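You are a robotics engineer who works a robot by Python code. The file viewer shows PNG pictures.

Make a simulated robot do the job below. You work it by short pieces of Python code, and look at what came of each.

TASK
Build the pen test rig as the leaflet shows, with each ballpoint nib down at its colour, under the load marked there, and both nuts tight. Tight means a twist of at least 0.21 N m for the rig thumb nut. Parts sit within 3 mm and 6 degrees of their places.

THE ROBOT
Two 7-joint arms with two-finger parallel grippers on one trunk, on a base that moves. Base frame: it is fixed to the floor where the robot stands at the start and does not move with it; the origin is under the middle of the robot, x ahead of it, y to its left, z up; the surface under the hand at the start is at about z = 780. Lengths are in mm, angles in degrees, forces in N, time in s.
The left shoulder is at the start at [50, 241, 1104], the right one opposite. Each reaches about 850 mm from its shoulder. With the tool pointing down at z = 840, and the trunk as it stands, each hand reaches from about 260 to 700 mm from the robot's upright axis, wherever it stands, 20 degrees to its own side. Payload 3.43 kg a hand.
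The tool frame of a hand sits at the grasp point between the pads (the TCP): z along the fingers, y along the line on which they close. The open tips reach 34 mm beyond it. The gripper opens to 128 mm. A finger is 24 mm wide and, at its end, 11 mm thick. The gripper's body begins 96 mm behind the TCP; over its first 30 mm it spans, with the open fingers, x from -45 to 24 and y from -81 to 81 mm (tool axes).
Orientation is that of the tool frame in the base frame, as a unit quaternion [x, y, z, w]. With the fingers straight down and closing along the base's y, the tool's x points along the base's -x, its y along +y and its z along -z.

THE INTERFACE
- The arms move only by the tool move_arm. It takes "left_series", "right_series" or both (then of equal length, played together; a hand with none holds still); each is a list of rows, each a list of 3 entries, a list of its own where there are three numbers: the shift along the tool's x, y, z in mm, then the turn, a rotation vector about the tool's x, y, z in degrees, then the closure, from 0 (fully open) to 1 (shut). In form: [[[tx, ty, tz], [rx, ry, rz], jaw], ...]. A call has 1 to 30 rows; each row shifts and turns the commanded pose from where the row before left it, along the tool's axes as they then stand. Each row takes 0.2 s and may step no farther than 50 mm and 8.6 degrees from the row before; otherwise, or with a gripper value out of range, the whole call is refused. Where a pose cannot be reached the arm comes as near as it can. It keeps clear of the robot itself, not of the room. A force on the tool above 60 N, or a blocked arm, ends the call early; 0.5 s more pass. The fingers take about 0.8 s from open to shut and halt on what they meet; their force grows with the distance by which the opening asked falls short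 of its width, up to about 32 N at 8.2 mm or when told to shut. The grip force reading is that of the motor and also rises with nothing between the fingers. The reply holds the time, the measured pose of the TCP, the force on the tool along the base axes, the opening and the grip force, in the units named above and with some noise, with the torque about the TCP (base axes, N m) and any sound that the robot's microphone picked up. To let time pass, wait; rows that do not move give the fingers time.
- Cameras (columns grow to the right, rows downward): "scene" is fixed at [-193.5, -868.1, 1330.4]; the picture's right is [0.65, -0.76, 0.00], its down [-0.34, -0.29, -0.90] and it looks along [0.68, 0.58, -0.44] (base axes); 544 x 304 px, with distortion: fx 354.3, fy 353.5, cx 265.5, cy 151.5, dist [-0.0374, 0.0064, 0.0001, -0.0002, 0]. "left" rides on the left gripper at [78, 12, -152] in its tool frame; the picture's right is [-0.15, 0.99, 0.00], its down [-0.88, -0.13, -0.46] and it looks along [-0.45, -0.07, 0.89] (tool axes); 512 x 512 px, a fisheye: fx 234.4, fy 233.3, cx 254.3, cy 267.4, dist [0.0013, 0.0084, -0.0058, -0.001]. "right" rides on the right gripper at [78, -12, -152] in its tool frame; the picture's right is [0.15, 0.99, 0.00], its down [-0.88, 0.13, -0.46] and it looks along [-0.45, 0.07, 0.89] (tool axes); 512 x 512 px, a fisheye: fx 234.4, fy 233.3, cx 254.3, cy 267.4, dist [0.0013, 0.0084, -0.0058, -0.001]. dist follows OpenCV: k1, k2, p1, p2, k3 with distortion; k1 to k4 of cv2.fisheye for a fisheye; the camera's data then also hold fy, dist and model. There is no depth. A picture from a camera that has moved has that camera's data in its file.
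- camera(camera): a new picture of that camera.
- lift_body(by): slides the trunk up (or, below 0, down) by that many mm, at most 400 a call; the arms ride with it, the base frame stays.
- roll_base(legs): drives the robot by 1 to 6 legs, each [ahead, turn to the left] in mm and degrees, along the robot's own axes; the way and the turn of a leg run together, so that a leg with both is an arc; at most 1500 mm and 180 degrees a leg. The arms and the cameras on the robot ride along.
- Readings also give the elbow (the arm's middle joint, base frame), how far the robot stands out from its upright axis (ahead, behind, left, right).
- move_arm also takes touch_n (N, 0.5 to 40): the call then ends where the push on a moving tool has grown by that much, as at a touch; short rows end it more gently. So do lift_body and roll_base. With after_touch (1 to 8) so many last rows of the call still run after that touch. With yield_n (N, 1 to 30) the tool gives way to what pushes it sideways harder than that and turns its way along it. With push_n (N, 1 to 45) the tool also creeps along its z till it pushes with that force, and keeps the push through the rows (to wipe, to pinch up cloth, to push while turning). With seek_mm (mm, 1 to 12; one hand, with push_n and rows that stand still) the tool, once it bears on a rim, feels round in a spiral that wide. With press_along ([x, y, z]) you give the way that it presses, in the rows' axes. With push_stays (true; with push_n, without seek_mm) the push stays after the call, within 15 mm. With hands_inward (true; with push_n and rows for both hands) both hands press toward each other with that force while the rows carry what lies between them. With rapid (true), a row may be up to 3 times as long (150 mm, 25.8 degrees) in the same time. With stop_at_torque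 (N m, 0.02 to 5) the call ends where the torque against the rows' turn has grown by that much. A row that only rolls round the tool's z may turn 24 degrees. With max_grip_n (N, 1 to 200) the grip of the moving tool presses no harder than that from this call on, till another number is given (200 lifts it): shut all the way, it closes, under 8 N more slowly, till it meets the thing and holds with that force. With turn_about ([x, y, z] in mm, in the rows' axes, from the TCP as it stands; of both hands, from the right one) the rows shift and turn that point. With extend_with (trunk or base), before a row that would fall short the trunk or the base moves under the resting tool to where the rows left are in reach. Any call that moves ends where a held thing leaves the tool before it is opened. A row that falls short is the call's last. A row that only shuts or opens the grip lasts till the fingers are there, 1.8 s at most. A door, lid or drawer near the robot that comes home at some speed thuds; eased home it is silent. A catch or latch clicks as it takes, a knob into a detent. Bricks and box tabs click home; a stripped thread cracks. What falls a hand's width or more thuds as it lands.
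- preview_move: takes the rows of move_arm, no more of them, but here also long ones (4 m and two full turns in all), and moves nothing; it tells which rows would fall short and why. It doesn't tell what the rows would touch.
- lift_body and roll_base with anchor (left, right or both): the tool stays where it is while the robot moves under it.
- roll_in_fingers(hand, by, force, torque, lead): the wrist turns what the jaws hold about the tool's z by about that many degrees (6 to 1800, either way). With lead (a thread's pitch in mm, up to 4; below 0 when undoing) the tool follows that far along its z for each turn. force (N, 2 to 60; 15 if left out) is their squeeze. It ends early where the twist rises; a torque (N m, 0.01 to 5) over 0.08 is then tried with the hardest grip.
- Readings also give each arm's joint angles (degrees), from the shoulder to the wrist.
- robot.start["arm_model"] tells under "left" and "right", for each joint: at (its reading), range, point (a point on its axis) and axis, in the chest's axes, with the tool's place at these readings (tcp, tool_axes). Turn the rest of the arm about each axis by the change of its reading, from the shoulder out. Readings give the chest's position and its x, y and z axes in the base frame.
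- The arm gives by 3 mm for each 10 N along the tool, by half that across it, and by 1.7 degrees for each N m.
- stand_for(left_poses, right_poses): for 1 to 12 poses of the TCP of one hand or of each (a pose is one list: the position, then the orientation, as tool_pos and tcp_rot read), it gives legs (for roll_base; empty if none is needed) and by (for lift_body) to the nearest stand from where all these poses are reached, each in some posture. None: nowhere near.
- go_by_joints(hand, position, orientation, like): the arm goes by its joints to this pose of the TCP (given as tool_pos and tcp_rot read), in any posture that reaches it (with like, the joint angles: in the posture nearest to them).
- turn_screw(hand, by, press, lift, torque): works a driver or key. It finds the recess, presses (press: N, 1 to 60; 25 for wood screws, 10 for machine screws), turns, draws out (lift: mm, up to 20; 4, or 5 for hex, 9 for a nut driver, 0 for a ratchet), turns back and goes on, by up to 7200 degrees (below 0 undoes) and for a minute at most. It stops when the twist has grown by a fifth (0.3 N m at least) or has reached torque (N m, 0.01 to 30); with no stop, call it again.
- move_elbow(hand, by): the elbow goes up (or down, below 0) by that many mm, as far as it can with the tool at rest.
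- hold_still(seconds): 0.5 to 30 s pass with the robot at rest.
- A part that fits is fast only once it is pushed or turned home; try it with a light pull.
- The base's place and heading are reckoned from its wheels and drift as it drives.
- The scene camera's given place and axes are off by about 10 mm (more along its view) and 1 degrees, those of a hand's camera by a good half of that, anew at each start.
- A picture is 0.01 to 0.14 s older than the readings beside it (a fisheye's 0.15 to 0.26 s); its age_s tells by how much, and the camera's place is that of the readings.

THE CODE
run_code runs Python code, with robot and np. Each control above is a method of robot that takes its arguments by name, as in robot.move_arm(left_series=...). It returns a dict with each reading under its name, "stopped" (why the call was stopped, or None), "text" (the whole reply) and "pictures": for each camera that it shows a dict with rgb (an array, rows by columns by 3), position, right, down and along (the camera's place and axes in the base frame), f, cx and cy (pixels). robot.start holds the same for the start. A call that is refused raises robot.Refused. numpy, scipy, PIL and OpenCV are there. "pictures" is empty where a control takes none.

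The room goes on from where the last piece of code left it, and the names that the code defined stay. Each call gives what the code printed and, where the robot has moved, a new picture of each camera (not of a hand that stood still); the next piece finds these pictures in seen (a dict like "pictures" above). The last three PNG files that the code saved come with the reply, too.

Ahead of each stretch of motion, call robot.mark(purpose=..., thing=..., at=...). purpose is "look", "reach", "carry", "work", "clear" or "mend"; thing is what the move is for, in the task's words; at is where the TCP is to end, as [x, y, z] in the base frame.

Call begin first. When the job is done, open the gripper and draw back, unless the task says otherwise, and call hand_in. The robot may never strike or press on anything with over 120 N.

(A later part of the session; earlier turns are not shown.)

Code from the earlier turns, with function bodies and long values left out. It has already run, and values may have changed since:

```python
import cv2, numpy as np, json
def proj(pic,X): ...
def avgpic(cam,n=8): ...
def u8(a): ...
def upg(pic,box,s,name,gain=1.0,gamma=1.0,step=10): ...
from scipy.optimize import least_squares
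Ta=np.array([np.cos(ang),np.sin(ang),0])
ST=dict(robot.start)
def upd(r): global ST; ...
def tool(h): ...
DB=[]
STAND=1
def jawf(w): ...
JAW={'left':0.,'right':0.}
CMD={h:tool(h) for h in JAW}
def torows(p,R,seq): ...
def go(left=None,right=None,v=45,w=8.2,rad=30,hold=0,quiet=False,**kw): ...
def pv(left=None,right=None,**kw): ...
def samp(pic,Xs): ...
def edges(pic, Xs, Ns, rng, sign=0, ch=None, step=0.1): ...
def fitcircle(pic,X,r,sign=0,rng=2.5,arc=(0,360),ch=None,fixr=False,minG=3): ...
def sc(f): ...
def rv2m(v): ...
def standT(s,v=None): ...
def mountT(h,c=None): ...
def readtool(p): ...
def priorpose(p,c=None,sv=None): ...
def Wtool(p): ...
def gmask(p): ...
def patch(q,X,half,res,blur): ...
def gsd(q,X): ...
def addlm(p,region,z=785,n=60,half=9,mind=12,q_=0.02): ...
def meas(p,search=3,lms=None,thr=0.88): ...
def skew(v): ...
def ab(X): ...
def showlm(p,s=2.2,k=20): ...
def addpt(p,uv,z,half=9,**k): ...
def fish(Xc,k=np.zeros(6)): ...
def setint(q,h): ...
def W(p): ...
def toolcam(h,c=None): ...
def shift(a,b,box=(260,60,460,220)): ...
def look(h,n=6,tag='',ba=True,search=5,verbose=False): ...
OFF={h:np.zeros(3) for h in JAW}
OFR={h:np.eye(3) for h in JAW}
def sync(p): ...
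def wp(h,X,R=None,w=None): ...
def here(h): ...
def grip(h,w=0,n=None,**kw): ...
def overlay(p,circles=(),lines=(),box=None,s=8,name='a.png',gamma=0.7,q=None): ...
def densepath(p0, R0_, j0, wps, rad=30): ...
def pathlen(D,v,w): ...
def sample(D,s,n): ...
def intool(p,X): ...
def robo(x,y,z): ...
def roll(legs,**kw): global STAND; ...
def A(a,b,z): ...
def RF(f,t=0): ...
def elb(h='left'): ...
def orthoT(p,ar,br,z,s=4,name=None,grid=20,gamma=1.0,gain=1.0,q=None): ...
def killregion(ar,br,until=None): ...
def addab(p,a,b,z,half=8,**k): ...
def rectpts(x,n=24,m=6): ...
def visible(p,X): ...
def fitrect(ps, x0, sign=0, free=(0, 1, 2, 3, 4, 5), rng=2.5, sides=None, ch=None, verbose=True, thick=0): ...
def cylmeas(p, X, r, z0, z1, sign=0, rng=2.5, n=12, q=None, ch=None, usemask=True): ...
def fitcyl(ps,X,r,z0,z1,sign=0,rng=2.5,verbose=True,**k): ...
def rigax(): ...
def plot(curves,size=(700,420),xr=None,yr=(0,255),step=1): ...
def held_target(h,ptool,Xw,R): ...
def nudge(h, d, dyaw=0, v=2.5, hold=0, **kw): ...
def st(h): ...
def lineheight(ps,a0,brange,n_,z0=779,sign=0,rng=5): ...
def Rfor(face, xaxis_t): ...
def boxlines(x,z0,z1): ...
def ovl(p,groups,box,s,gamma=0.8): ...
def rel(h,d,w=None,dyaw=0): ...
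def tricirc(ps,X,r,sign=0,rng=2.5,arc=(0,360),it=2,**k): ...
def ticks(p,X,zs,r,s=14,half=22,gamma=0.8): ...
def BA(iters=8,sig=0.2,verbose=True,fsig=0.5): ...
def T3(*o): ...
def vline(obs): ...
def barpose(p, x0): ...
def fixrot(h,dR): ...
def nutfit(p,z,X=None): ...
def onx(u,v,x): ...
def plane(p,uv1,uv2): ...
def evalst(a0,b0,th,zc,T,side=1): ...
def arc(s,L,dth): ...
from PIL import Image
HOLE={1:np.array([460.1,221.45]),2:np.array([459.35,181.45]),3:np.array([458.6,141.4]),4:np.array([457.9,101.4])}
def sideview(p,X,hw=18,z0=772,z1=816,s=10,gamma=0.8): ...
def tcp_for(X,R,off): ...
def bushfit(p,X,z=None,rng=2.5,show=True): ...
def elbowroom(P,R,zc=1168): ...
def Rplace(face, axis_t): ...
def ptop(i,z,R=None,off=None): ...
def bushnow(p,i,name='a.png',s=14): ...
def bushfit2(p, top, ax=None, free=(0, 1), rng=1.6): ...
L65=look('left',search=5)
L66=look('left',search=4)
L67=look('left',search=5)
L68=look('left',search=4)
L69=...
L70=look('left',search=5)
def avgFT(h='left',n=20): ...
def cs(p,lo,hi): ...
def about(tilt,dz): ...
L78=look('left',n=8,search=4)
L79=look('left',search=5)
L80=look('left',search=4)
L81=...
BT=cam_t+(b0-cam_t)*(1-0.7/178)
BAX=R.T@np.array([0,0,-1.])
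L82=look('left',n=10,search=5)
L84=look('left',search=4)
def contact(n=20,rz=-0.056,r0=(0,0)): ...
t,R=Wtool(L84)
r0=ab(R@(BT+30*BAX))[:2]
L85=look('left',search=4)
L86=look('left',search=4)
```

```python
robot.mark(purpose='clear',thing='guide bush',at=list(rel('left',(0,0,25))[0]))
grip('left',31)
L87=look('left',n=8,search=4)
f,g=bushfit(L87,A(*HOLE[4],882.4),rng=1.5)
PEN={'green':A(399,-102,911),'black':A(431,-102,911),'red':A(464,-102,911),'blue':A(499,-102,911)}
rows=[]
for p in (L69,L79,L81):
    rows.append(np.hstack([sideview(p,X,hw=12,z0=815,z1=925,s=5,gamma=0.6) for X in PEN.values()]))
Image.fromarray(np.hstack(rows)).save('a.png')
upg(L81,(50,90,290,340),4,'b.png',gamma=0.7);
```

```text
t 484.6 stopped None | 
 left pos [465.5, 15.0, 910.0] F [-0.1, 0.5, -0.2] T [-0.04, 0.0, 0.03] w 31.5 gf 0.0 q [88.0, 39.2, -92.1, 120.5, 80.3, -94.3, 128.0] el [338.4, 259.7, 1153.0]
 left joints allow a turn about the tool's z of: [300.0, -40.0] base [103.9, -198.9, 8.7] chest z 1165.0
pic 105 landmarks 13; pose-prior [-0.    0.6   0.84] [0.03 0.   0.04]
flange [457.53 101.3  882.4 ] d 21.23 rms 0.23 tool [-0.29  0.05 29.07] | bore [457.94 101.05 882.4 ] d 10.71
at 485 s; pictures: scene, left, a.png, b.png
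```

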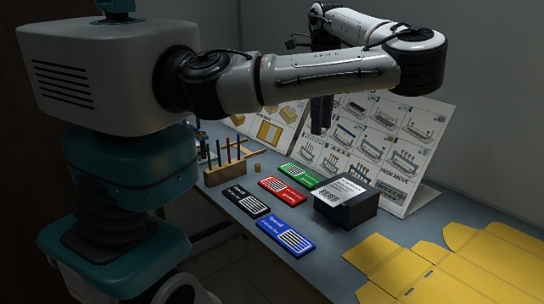

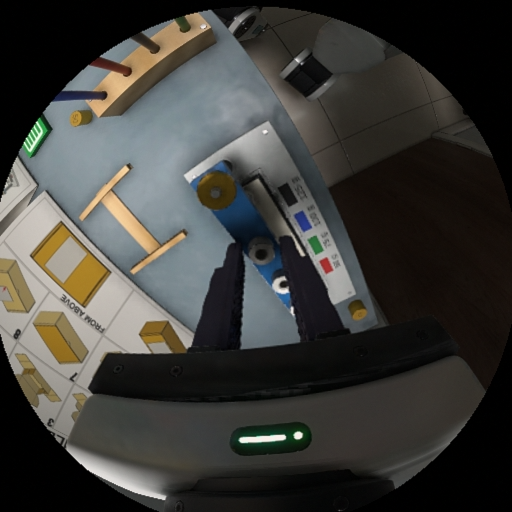

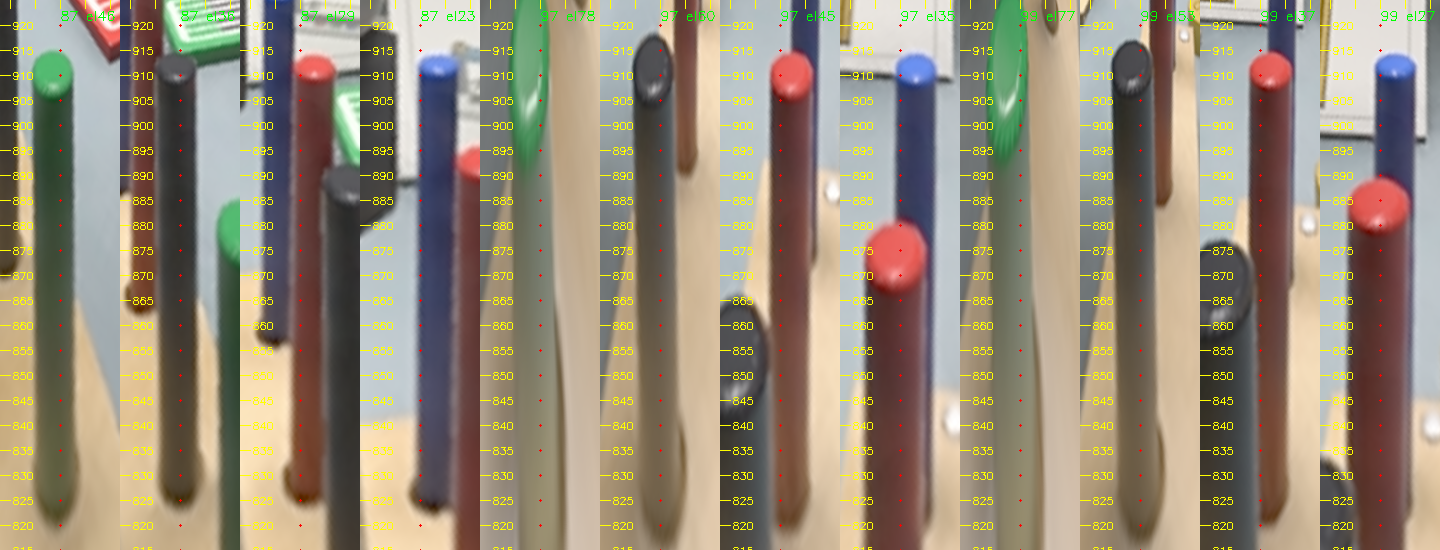

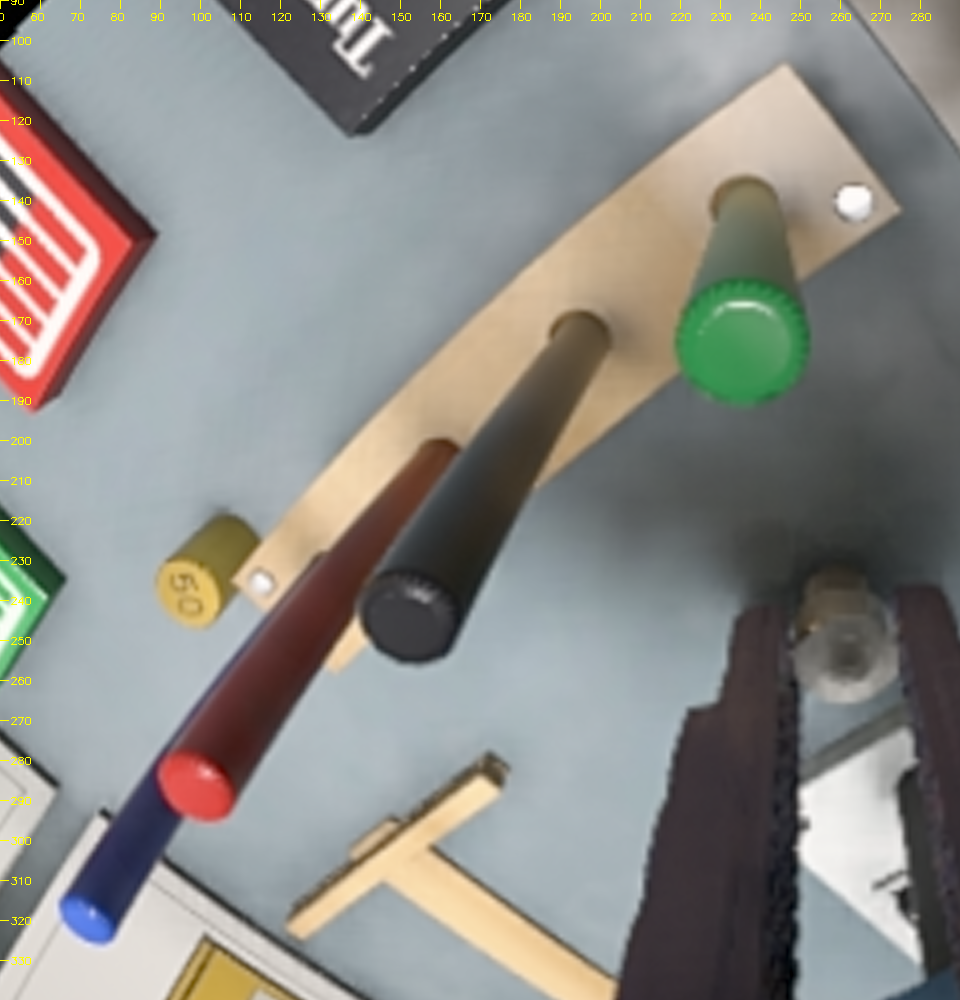

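```python
def penfit(ps,top,lean=(0,0),r=4.0,z0=835,z1=903,rng=2.5,verbose=True):
    # axis of a nearly upright pen from its outline; returns place at z1 and slope (world x,y per mm up)
    x=np.r_[top[:2],lean].astype(float)
    for it in range(3):
        rows=[]
        for p in ps:
            q=W(p);zs=np.linspace(z0,z1,18);C=np.c_[x[:2]+np.outer(zs-top[2],x[2:]),zs]
            d=(C.mean(0)-q['position'])*[1,1,0];dist=np.linalg.norm(d)
            if dist<25: continue
            d/=dist;nn=np.array([-d[1],d[0],0]);N=np.tile(nn,(18,1));rg=rng if it==0 else 1.2
            o1,g1=edges(q,C+r*N,N,rg,0);o2,g2=edges(q,C-r*N,-N,rg,0)
            m=(g1>3)&(g2>3)&visible(p,C+(r+1)*N)&visible(p,C-(r+1)*N)&(abs(o1+o2)<1.0)
            for k in np.where(m)[0]: rows.append(np.r_[nn[:2],nn[:2]*(zs[k]-top[2]),(o1[k]-o2[k])/2,np.linalg.norm(C[k]-q['position'])/234,2*r+o1[k]+o2[k],p['id']])
        M=np.array(rows);s=least_squares(lambda y:np.r_[(M[:,:4]@y-M[:,4])/(0.3+M[:,5]),1e-2*y[:2],0.5*y[2:]],np.zeros(4),loss='cauchy',f_scale=0.2);x+=s.x
    if verbose: print('top',ab(np.r_[x[:2],top[2]]).round(2),'lean deg',np.degrees(ab(np.r_[x[2:],0])[:2]).round(2),'d %.2f'%np.median(M[:,6]),[(int(i),int((M[:,7]==i).sum()),round(float(np.median((M[:,4]-M[:,:4]@s.x)[M[:,7]==i])),2)) for i in np.unique(M[:,7])])
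    return np.r_[x[:2],top[2]],x[2:]
ps=[L67,L68,L69,L79,L80,L81,L70,L82,DB[24],DB[25]]
PL={}
for k,X0 in {'green':A(398,-100,911),'black':A(431,-101.5,911),'red':A(464,-104.5,911),'blue':A(499,-106,911)}.items():
    print(k);Xt,r_=tricirc([L67,L69,L79,L81],X0,3.8,0,2.0);Xt[2]=911
    PEN[k],PL[k]=penfit(ps,Xt)
```

```text
green
circle ab [398.49 -99.76 912.46] d [np.float64(8.13), np.float64(8.22), np.float64(7.21), np.float64(8.4)] res [[-0.0, 0.1], [0.2, 0.4], [1.2, -0.7], [-1.6, 0.2]]
top [ 399.34 -100.2   911.  ] lean deg [0.03 0.57] d 8.12 [(85, 18, 0.06), (86, 18, 0.04), (87, 18, -0.11), (100, 3, -0.05)]
black
circle ab [ 430.07 -100.56  912.88] d [np.float64(8.13), np.float64(8.42), np.float64(8.08), np.float64(8.41)] res [[-0.5, -0.3], [0.5, 0.2], [0.2, 0.2], [-0.2, 0.1]]
top [ 429.39 -100.59  911.  ] lean deg [-1.41  0.83] d 7.94 [(24, 1, 0.05), (25, 1, 0.04), (85, 18, -0.03), (86, 18, -0.0), (87, 18, -0.07), (88, 4, -0.28), (97, 17, -0.12), (98, 17, 0.3), (99, 17, 0.16), (100, 8, 0.25)]
red
circle ab [ 462.89 -104.39  912.09] d [np.float64(8.39), np.float64(8.34), np.float64(8.26), np.float64(8.89)] res [[-0.3, -0.0], [0.1, 0.0], [-0.2, 0.1], [0.5, -0.2]]
top [ 463.22 -104.1   911.  ] lean deg [ 0.06 -0.3 ] d 7.88 [(24, 6, 0.08), (25, 6, 0.05), (85, 18, 0.04), (86, 16, 0.32), (87, 18, 0.26), (88, 6, -0.37), (97, 14, 0.17), (98, 9, -0.02), (99, 12, -0.23), (100, 10, -0.14)]
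blue
circle ab [ 496.85 -105.18  913.07] d [np.float64(8.01), np.float64(8.54), np.float64(7.89), np.float64(8.22)] res [[-0.3, 0.0], [0.2, 0.5], [0.2, -0.2], [0.0, -0.5]]
top [ 498.14 -105.08  911.  ] lean deg [ 0.99 -0.44] d 7.97 [(24, 12, 0.02), (25, 12, 0.03), (85, 16, 0.13), (86, 10, -0.27), (87, 7, 0.21), (88, 7, -0.4), (97, 9, -0.1), (98, 7, 0.21), (99, 7, -0.0), (100, 12, -0.0)]
at 485 s; pictures: none, as the robot has not moved
```

```python
killregion((440,480),(85,118),until=len(DB)-1)
OFF['left']=np.array([-0.4,-1.2,0.]);OFR['left']=np.eye(3)
def pengrasp(k): return np.r_[PEN[k][:2]-PL[k]*10,915.]
G=pengrasp('red');R0_=RF(0)
path=[rel('left',(0,0,35),28),wp('left',A(461,-40,972),RF(15,2),24),wp('left',G+[0,0,52],R0_,24),wp('left',G+[0,0,20],R0_,24)]
pv(left=path+[wp('left',G),wp('left',G+[0,0,110]),wp('left',A(*HOLE[1],1030)),wp('left',A(*HOLE[1],935))])
print(elbowroom(A(*HOLE[1],1030),R0_),elbowroom(A(*HOLE[1],935),R0_))
robot.mark(purpose='reach',thing='red ballpoint',at=list(wp('left',G)[0]))
go(left=path,v=30,rad=15);elb()
L88=look('left',search=5);sync(L88)
def penshow(p,top,sl,name='a.png',s=8,L=84):
    overlay(p,circles=[(top,4),(top-np.r_[sl*L,L],4)],s=s,name=name,gamma=0.6)
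f=fitcircle(W(L88),PEN['red'],3.9,0,2.5);print(ab(f['X']).round(2),2*f['r'],intool(L88,f['X']).round(2));penshow(L88,PEN['red'],PL['red'])
```

```text
every row is in reach
D 396 elbow b max 364, handle min 145 at [ 220.  360. 1149.] D 383 elbow b max 368, handle min 84 at [ 211.  339. 1050.]
left err [-1.42  0.3  -1.7 ] [ 0.1  -0.12  0.3 ] rows 12
t 487.9 stopped None | 
 left pos [438.1, -181.9, 933.3] F [-0.6, -0.1, 0.0] T [0.01, -0.03, 0.05] w 24.1 gf 0.0 q [87.5, 7.9, -87.8, 107.1, 88.0, -92.7, 80.9] el [418.9, 117.7, 1157.0]
 left joints allow a turn about the tool's z of: [250.0, -90.0] base [103.9, -198.9, 8.7] chest z 1170.2
elbow ab [ 393.  189. 1157.]
pic 106 landmarks 50; pose-prior [ 0.5   0.06 -0.21] [-0.06 -0.02  0.03]
sync left tool ab [ 463.05 -103.39  933.9 ] off [-0.45 -0.53 -1.1 ] [ 0.11 -0.24  0.29]
[ 462.37 -104.51  911.  ] 8.854322032595528 [ 0.78 -1.18 22.89]
at 488 s; pictures: scene, left, a.png
```

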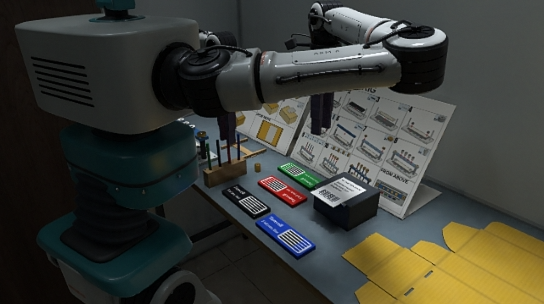

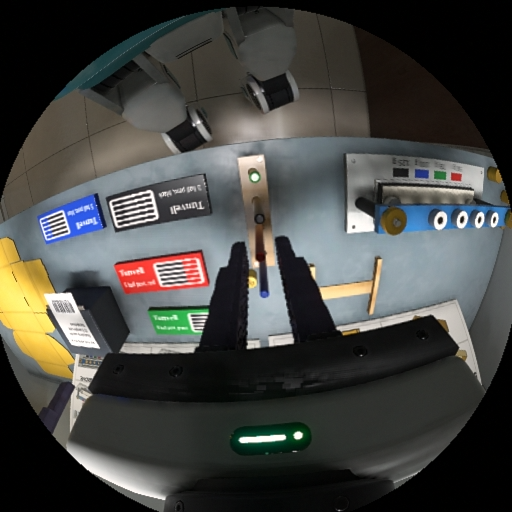

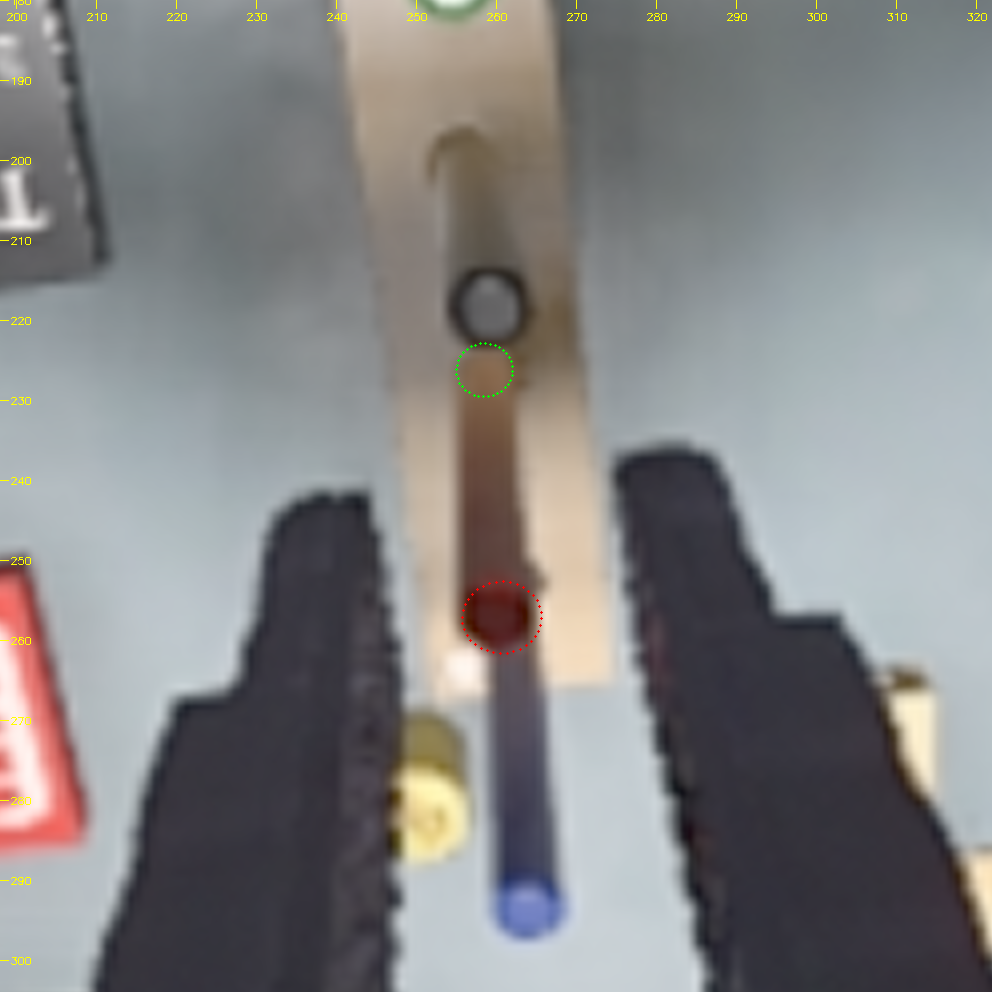

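```python
for k in PEN: print(k,end=' ');PEN[k],PL[k]=penfit(ps+[L88],PEN[k],PL[k],rng=1.5)
OFF['left'][2]=-0.5
G=A(462.9,-104.2,915)
go(left=[wp('left',G,R0_,22)],v=8,touch_n=4,quiet=True);print(ST['stopped'])
L89=look('left',search=4);sync(L89);print(intool(L89,PEN['red']))
if abs(intool(L89,PEN['red'])[1])<1.3 and not ST['stopped']:
    grip('left',0,15)
    L90=look('left',n=10,search=4);st('left');penshow(L90,PEN['red'],PL['red'])
```

```text
green top [ 400.19 -100.64  911.  ] lean deg [0.75 0.2 ] d 8.18 [(85, 18, 0.06), (86, 18, 0.04), (87, 18, -0.12), (100, 3, 0.02)]
black top [ 429.44 -100.68  911.  ] lean deg [-1.36  0.74] d 7.93 [(24, 1, 0.07), (25, 1, 0.07), (85, 18, 0.01), (86, 18, -0.02), (87, 18, -0.08), (88, 4, -0.29), (97, 18, -0.11), (98, 17, 0.33), (99, 17, 0.18), (100, 8, 0.26), (106, 11, -0.13)]
red top [ 463.16 -104.16  911.  ] lean deg [ 0.03 -0.32] d 7.91 [(24, 6, 0.05), (25, 6, 0.03), (85, 18, 0.08), (86, 16, 0.35), (87, 18, 0.13), (88, 6, -0.36), (97, 12, 0.11), (98, 9, 0.01), (99, 10, -0.19), (100, 10, -0.09), (106, 17, -0.4)]
blue top [ 498.25 -105.02  911.  ] lean deg [ 1.31 -0.17] d 8.01 [(24, 12, -0.01), (25, 12, -0.01), (85, 16, 0.13), (86, 10, -0.01), (87, 10, -0.1), (88, 7, -0.12), (97, 10, -0.11), (98, 8, 0.2), (99, 7, 0.06), (100, 12, 0.18), (106, 18, -0.41)]
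None
pic 107 landmarks 46; pose-prior [0.69 0.99 0.  ] [-0.02 -0.03 -0.04]
sync left tool ab [ 463.27 -103.36  916.37] off [0.02 0.19 0.87] [-0.05 -0.03  0.12]
[ 0.09290871 -0.77460105  5.37696145]
t 491.9 stopped None | 
 left pos [438.2, -182.7, 916.9] F [0.0, -0.2, 0.2] T [0.01, 0.01, -0.01] w 6.9 gf 26.3 q [85.7, 8.2, -89.3, 106.9, 86.1, -91.2, 79.9] el [416.9, 117.6, 1145.5]
 left joints allow a turn about the tool's z of: [250.0, -90.0] base [103.9, -198.9, 8.7] chest z 1170.2
pic 108 landmarks 49; pose-prior [0.61 0.95 0.06] [-0.02 -0.03 -0.04]
left z 916.9 meanF [-0.02, 0.13, 0.23] T [0.01, -0.01, -0.01] w 6.9 gf 26.6 stopped None
at 492 s; pictures: scene, left, a.png
```

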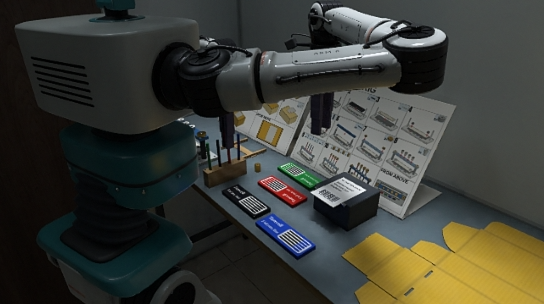

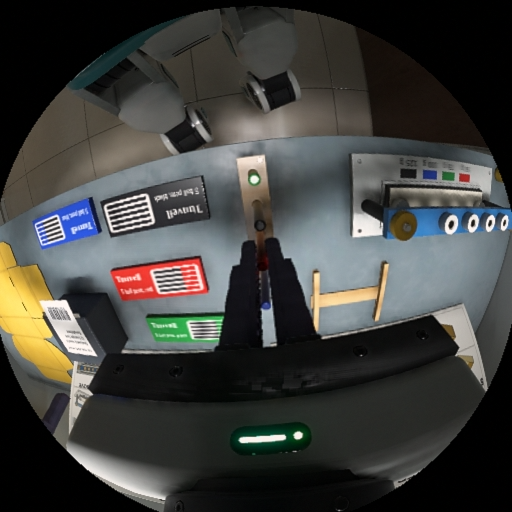

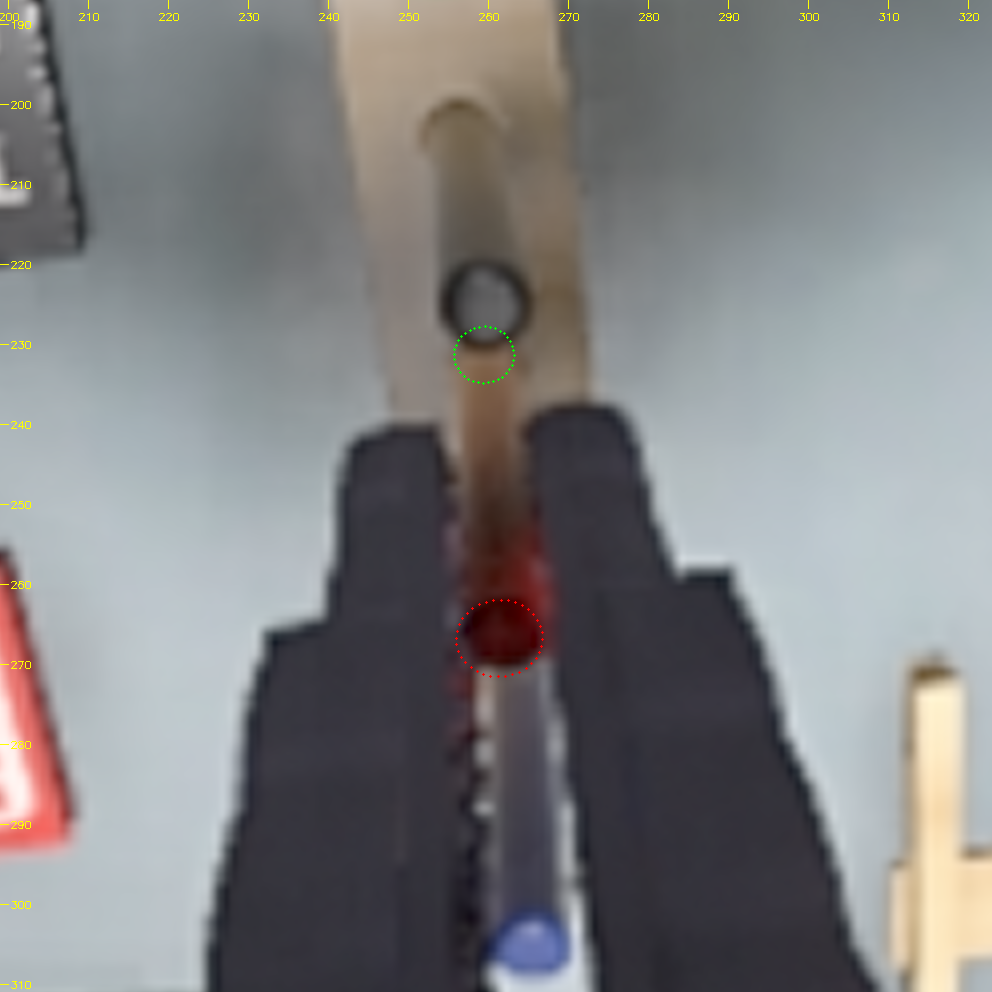

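```python
S0=avgpic('scene',16)
t,R=Wtool(L90);PT=intool(L90,np.r_[PEN['red'][:2]-0.4*Ta[:2],911]);PT[1]=0;PAX=R.T@np.r_[-PL['red'],-1];PAX[1]=0;print(PT,PAX)
path=[rel('left',(0,0,60)),rel('left',(0,8,112))]
robot.mark(purpose='carry',thing='red ballpoint',at=list(wp('left',A(*HOLE[1],938))[0]))
go(left=path,v=14,rad=10);elb()
L91=look('left',n=10,search=5);sync(L91);st('left')
S1=avgpic('scene',16)
Image.fromarray(np.hstack([upg(S0,(195,100,265,190),10,None,gamma=0.6),upg(S1,(195,100,265,190),10,None,gamma=0.6)])).save('a.png')
upg(L91,(235,200,290,280),12,'b.png',gamma=0.6);
t,R=Wtool(L91)
for L in (115,120,125,130): print(L,proj(W(L91),t+R@(PT+L*PAX)).round(1),proj(S1,t+R@(PT+L*PAX)).round(1))
print(proj(S0,PEN['blue']),proj(S0,PEN['black']))
```

```text
[0.49504788 0.         5.43891188] [-0.00260311  0.          0.99997116]
left err [-0.98 -0.71  1.  ] [-0.1   0.    0.13] rows 10
t 494.8 stopped None | 
 left pos [439.6, -175.8, 1028.5] F [0.0, -0.1, -0.3] T [-0.02, -0.02, -0.02] w 6.9 gf 26.8 q [99.2, 8.8, -80.4, 104.6, 101.9, -98.1, 78.8] el [415.0, 118.7, 1218.5]
 left joints allow a turn about the tool's z of: [250.0, -130.0] base [103.9, -198.9, 8.7] chest z 1163.6
elbow ab [ 389.  190. 1218.]
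pic 109 landmarks 56; pose-prior [ 0.42  0.18 -0.25] [-0.03 -0.06  0.03]
sync left tool ab [ 463.49  -96.06 1028.56] off [ 0.09 -0.55  1.06] [-0.03 -0.07  0.11]
left z 1028.6 meanF [-0.19, 0.08, -0.59] T [-0.01, -0.01, 0.02] w 6.9 gf 26.5 stopped None
115 [258.7 223. ] [224.7 140.3]
120 [258.6 221.9] [224.8 141.9]
125 [258.6 220.8] [224.9 143.4]
130 [258.5 219.7] [225. 145.]
[236.42960369 137.1462707 ] [215.50093157 142.95905523]
at 495 s; pictures: scene, left, a.png, b.png
```

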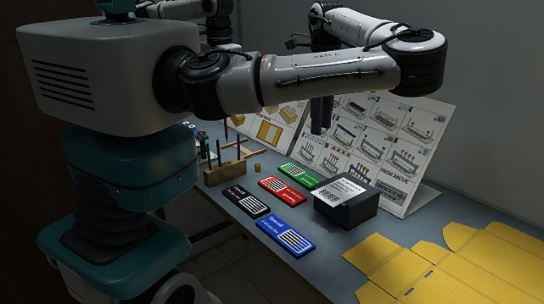

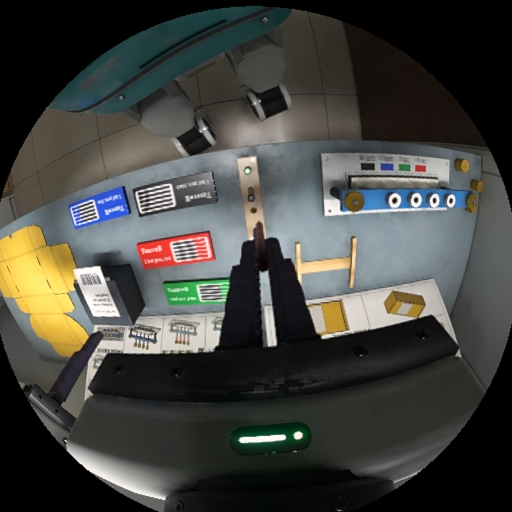

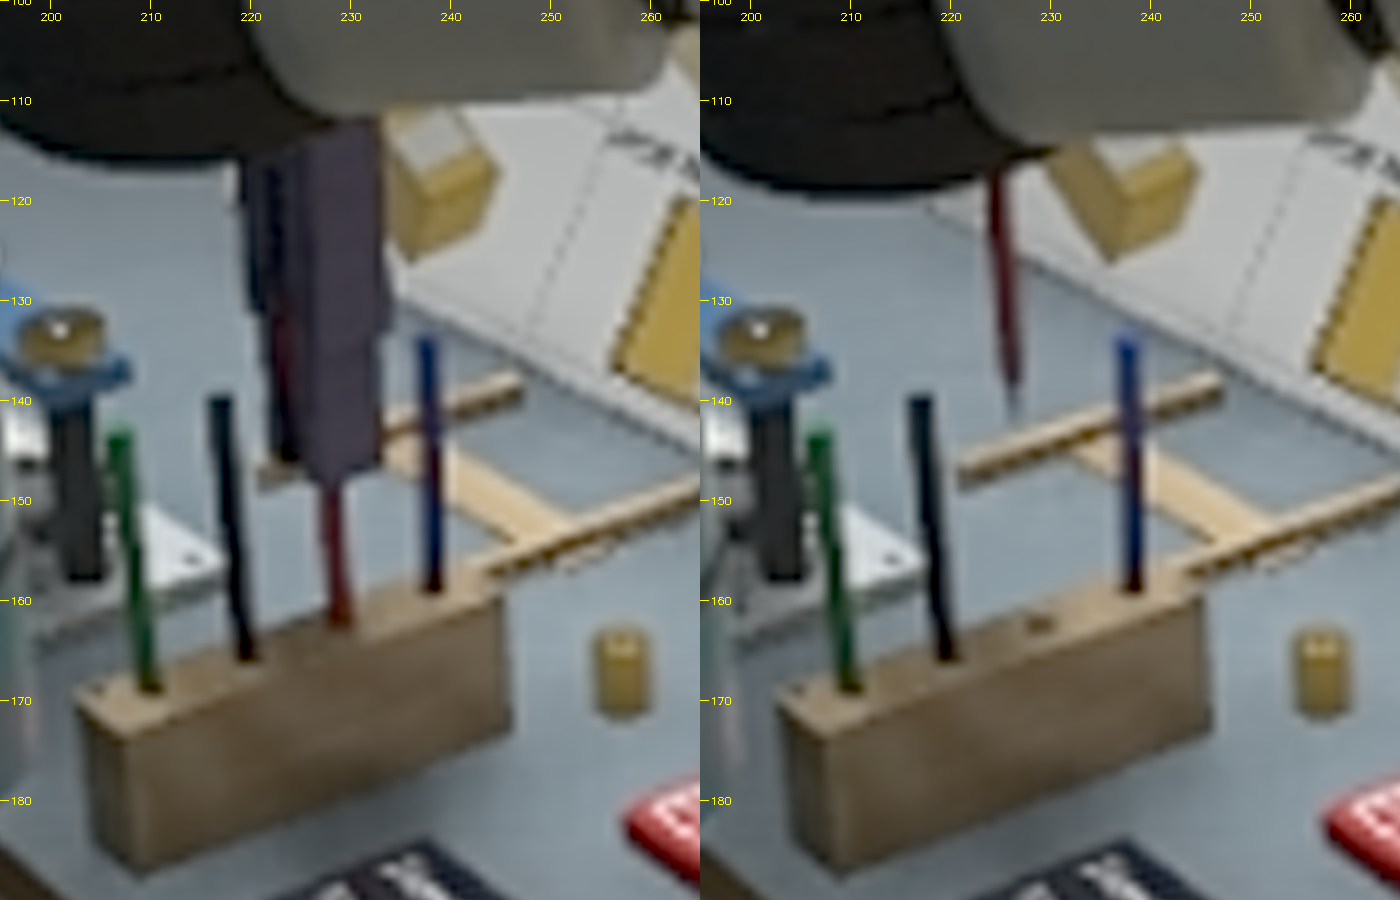

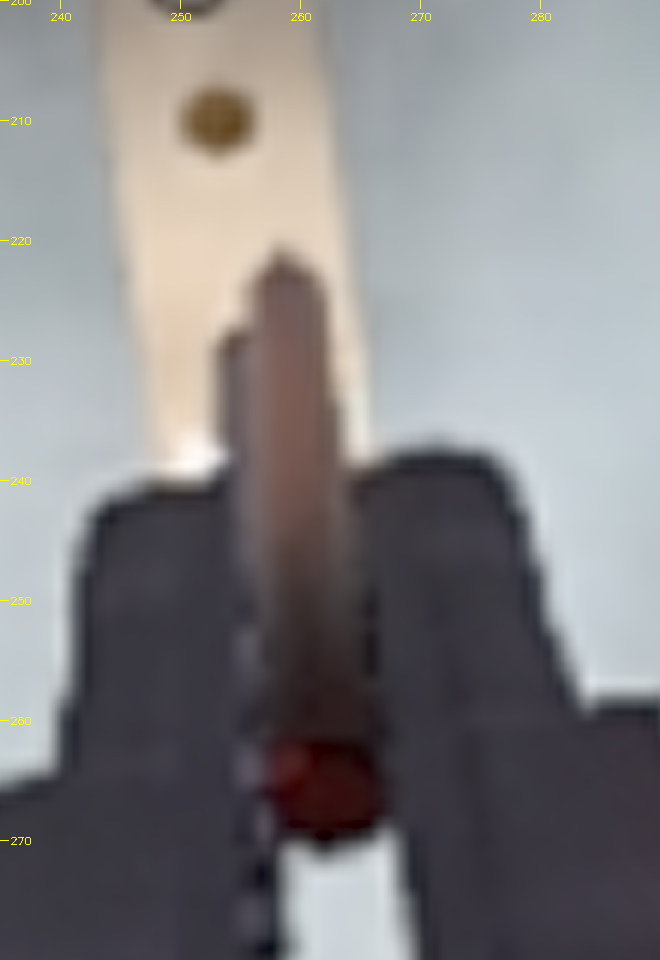

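```python
RPn=RF(0);NIB=PT+130*PAX
def pnib(i,z,R=None): return tcp_for(A(*BORE[i],z),RPn if R is None else R,NIB)
BORE={i:HOLE[i].copy() for i in HOLE}
for i in HOLE:
    o=[]
    for p in (L65,L66,L88,L89,L90,L91,L78,L87):
        X=A(*HOLE[i],882.4)
        an=np.radians(np.arange(0,360,45));ring=X+12*np.stack([np.cos(an),np.sin(an),0*an],1)
        if p['id']>={1:81,2:85,3:96,4:105}[i] and visible(p,ring).all():
            f=fitcircle(W(p),X,11,-1,1.5);o.append((ab(f['X'])[:2]-HOLE[i]).round(2).tolist())
    print(i,o)
OFF['left']=np.array([-0.3,-1.8,0.2]);OFR['left']=np.eye(3)
path=[wp('left',pnib(1,905)+A(0,-150,0),RPn),wp('left',pnib(1,903)+A(0,-8,0),RPn),wp('left',pnib(1,886),RPn)]
go(left=path,v=30,rad=12);elb()
L92=look('left',n=10,search=5);sync(L92)
def pennow(p,i,name='a.png',s=14):
    t,R=Wtool(p);nib=t+R@NIB;ax=R@PAX
    print('nib',ab(nib).round(2),'minus bore',(ab(nib)[:2]-BORE[i]).round(2),'lean',np.degrees(ab(ax)[:2]).round(2))
    c=A(*BORE[i],882.4);uv=proj(W(p),c).astype(int)
    overlay(p,circles=[(c,11),(c,5.7),(nib,0.5),(nib-13*ax,4),(t+R@PT,4)],s=s,name=name,box=(uv[0]-30,uv[1]-20,uv[0]+30,uv[1]+55))
pennow(L92,1)
```

```text
1 [[0.65, 0.01]]
2 [[0.53, -0.62], [0.66, -0.27], [0.62, -0.32], [0.52, -0.39]]
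3 [[-0.31, -0.11], [-0.22, 0.04], [-0.24, 0.01], [-0.3, 0.02], [-0.53, 0.01]]
4 [[-0.2, -0.75], [-0.15, -0.84], [-0.17, -0.84], [-0.4, -0.6], [-0.38, -0.1]]
left err [-0.53  0.43  2.46] [ 0.11 -0.01  0.42] rows 13
t 498.3 stopped None | 
 left pos [490.8, 140.1, 1023.7] F [-0.4, -0.3, 0.1] T [0.0, 0.0, -0.02] w 6.9 gf 26.1 q [96.7, 57.0, -80.7, 106.5, 97.9, -103.3, 32.5] el [260.6, 320.1, 1188.8]
 left joints allow a turn about the tool's z of: [200.0, -140.0] base [103.9, -198.9, 8.7] chest z 1163.6
elbow ab [ 202.  362. 1189.]
pic 110 landmarks 26; pose-prior [ 0.22  0.22 -0.35] [ 0.06 -0.01 -0.01]
sync left tool ab [ 459.55  223.63 1022.71] off [-0.64  0.46  1.47] [0.2  0.01 0.31]
nib [459.29 224.1  887.27] minus bore [-0.81  2.65] lean [0.11 0.2 ]
at 499 s; pictures: scene, left, a.png
```

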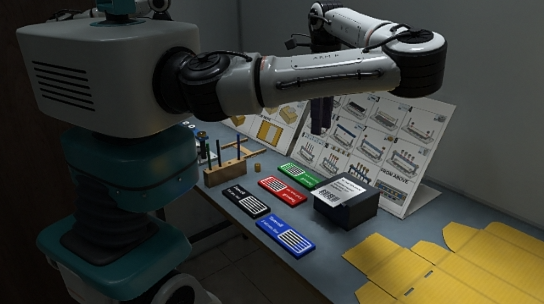

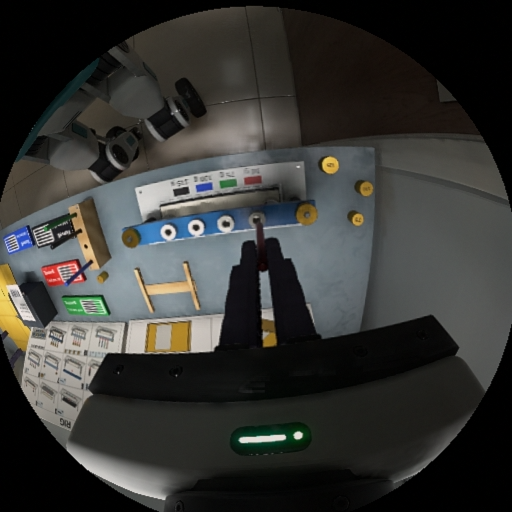

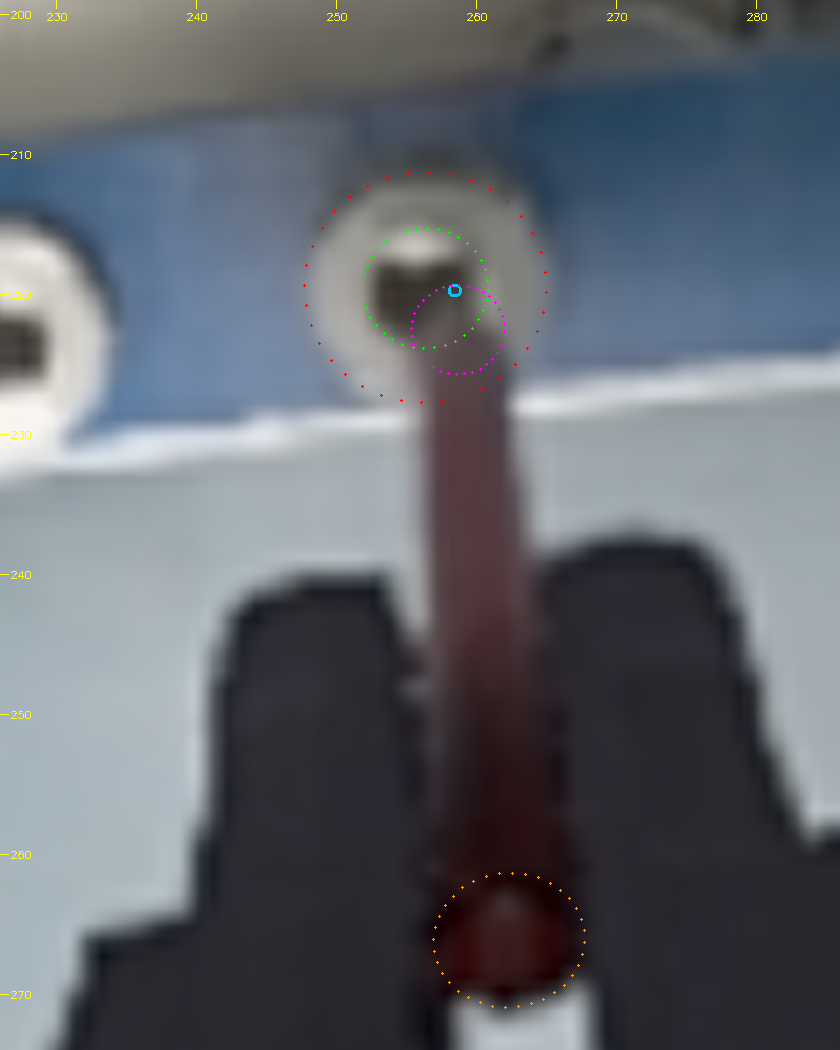

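```python
BORE={1:HOLE[1]+[0.4,0.05],2:HOLE[2]+[0.55,-0.4],3:HOLE[3]+[-0.3,0],4:HOLE[4]+[-0.3,-0.4]}
go(left=[rel('left',(1.1,-2.0,-3.5)),rel('left',(1.1,-2.0,-11))],v=3,rad=2,touch_n=3,quiet=True);print(ST['stopped'])
L93=look('left',n=8,search=4);sync(L93);st('left');pennow(L93,1)
```

```text
None
pic 111 landmarks 26; pose-prior [ 0.32  0.27 -0.33] [ 0.06 -0.   -0.03]
sync left tool ab [ 460.55  220.26 1011.47] off [-1.01 -0.89  1.24] [0.17 0.02 0.31]
left z 1012.0 meanF [0.13, 0.01, 0.24] T [-0.03, -0.02, 0.0] w 6.9 gf 25.9 stopped None
nib [460.28 220.66 876.04] minus bore [-0.22 -0.84] lean [0.1  0.17]
at 501 s; pictures: scene, left, a.png
```

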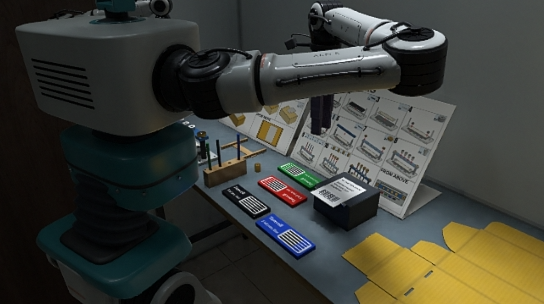

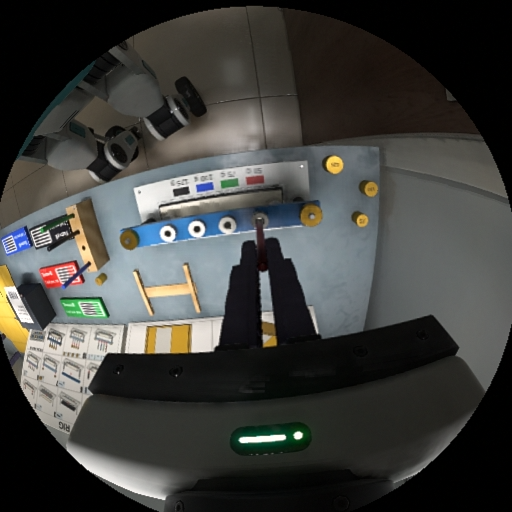

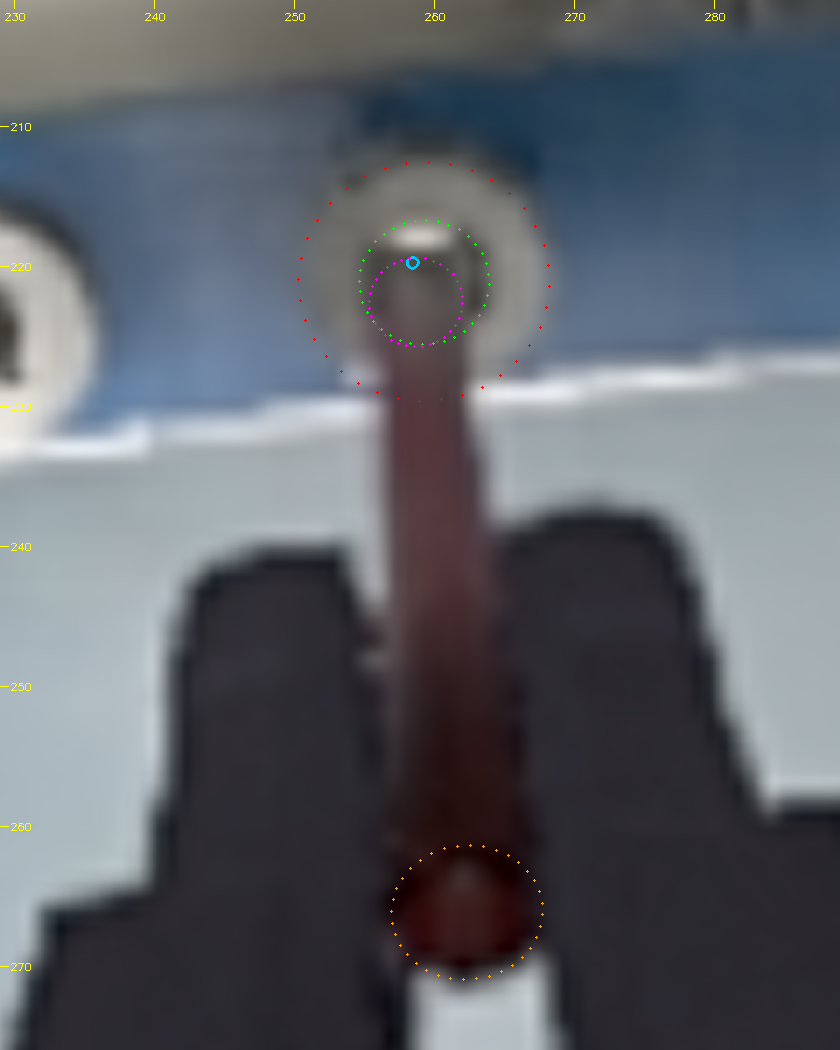

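```python
def slide(dxy,dz_slow,dz_fast,dz_end,touch=3.5,h='left'):
    # one call: slow through the mouth, quick through the guide, slow to the end
    p,R=CMD[h];Rs,ts=standT(STAND);zs=[0.]
    while zs[-1]<dz_end-1e-6:
        z=zs[-1];s=2.0 if z<dz_slow else (5.0 if z<dz_fast-5 else (3.0 if z<dz_fast else 1.3))
        zs.append(min(dz_end,z+s))
    P=[p+Rs.T@A(dxy[0]*min(1,z/3),dxy[1]*min(1,z/3),-z) for z in zs]
    rows=[[list(R.T@(P[k+1]-P[k])),[0,0,0],JAW[h]] for k in range(len(P)-1)]
    r=upd(robot.move_arm(**{h+'_series':rows},touch_n=touch));CMD[h]=tool(h) if r['stopped'] else (P[-1],R);print(len(rows),'rows',r['stopped'],r[h+'_tool_pos'])
slide((0.2,0.7),12,66,71.5)
L94=look('left',n=8,search=4);sync(L94);st('left');pennow(L94,1)
```

```text
21 rows stopped in row 8 (left hand): the force on the tool changed by as much as was asked; the commanded pose now lies on the row's line, as far along as the tool got [490.4, 137.7, 999.0]
pic 112 landmarks 26; pose-prior [ 0.17  0.15 -0.28] [0.04 0.   0.02]
sync left tool ab [460.09 220.85 998.33] off [ 0.3  -0.43 -0.67] [ 0.07 -0.   -0.13]
left z 999.0 meanF [0.25, 0.22, 0.26] T [0.01, 0.04, 0.02] w 6.9 gf 25.6 stopped None
nib [459.89 221.29 862.9 ] minus bore [-0.61 -0.21] lean [0.13 0.19]
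at 503 s; pictures: scene, left, a.png
```

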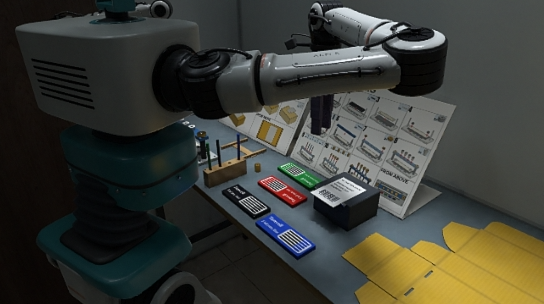

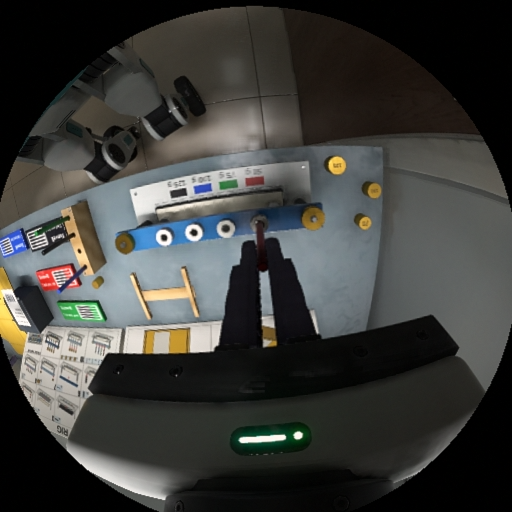

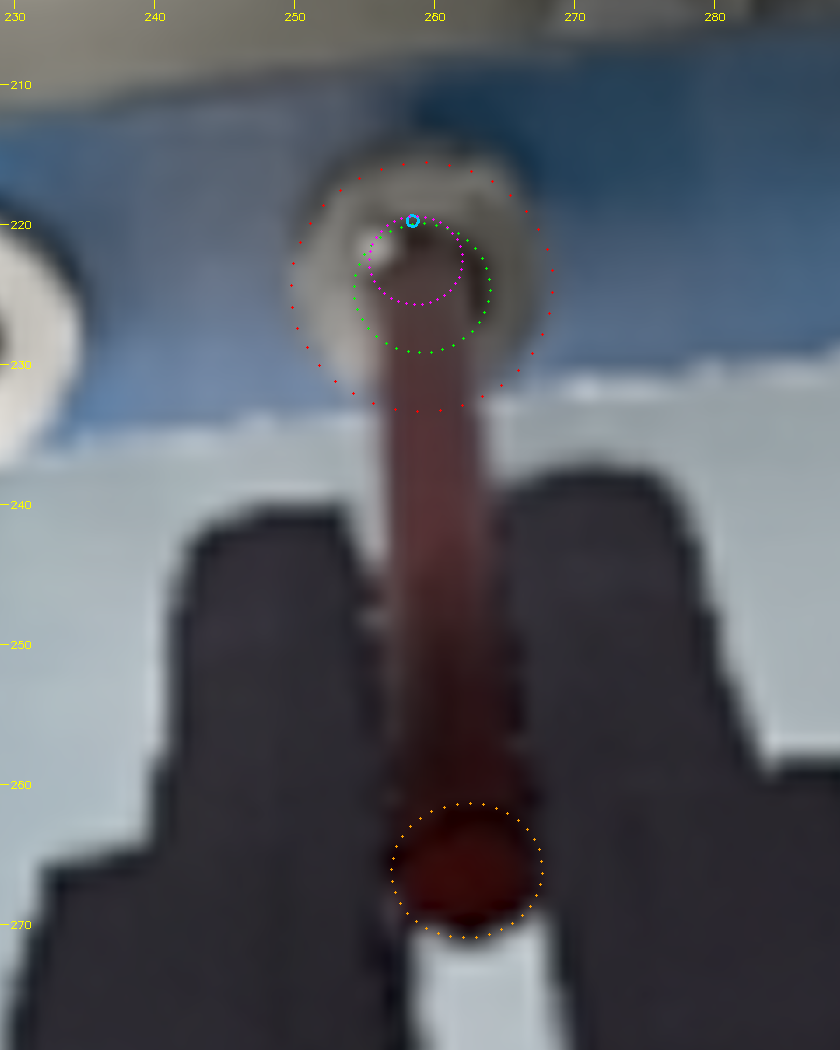

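```python
for p in (L92,L93,L94):
    q=W(p);f=fitcircle(q,A(*BORE[1],882.4),11,-1,2.0,arc=[(20,150),(190,320)]);g=fitcircle(q,A(*BORE[2],882.4),11,-1,2.0)
    print((ab(f['X'])[:2]-HOLE[1]).round(2),round(2*f['r'],2),(ab(g['X'])[:2]-HOLE[2]).round(2),round(2*g['r'],2))
Image.fromarray(np.hstack([orthoT(p,(440,480),(200,242),882.4,s=11,grid=10,gamma=0.6) for p in (L92,L93,L94)])).save('a.png')
for p in (L90,L91,L92,L94): print(p['rgb'][256:274,261:264].mean(1)[:,[0,2]].T.round().astype(int))
```

```text
[0.78 0.43] 21.73 [ 0.17 -0.45] 21.96
[ 0.23 -0.2 ] 21.66 [ 0.38 -0.21] 21.63
[-0.02  0.89] 21.62 [ 0.25 -0.28] 21.9
[[29 32 33 35 37 36 26 23 24 27 30 28 25 21 22 50 57 56]
 [ 5  6  4  3  5  6  0  0  1  1  3  2  1  1  6 36 44 45]]
[[ 15  14  13  13  14  14   9  13  17  19  19  18  16  11  14  60 132 182]
 [  9   8   7   7   7   7   0   0   2   2   3   2   2   1  11  65 144 197]]
[[ 18  17  16  16  16  15  12  23  32  31  31  30  29  23  18  53 117 161]
 [  7   6   5   5   5   4   1  11  17  13  11  10  10   8  10  55 128 176]]
[[ 18  18  17  17  17  17  12  15  21  26  27  27  25  20  15  44 112 162]
 [  7   6   5   4   5   5   0   0   2   3   2   2   2   2   6  46 124 179]]
at 503 s; pictures: a.png
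```

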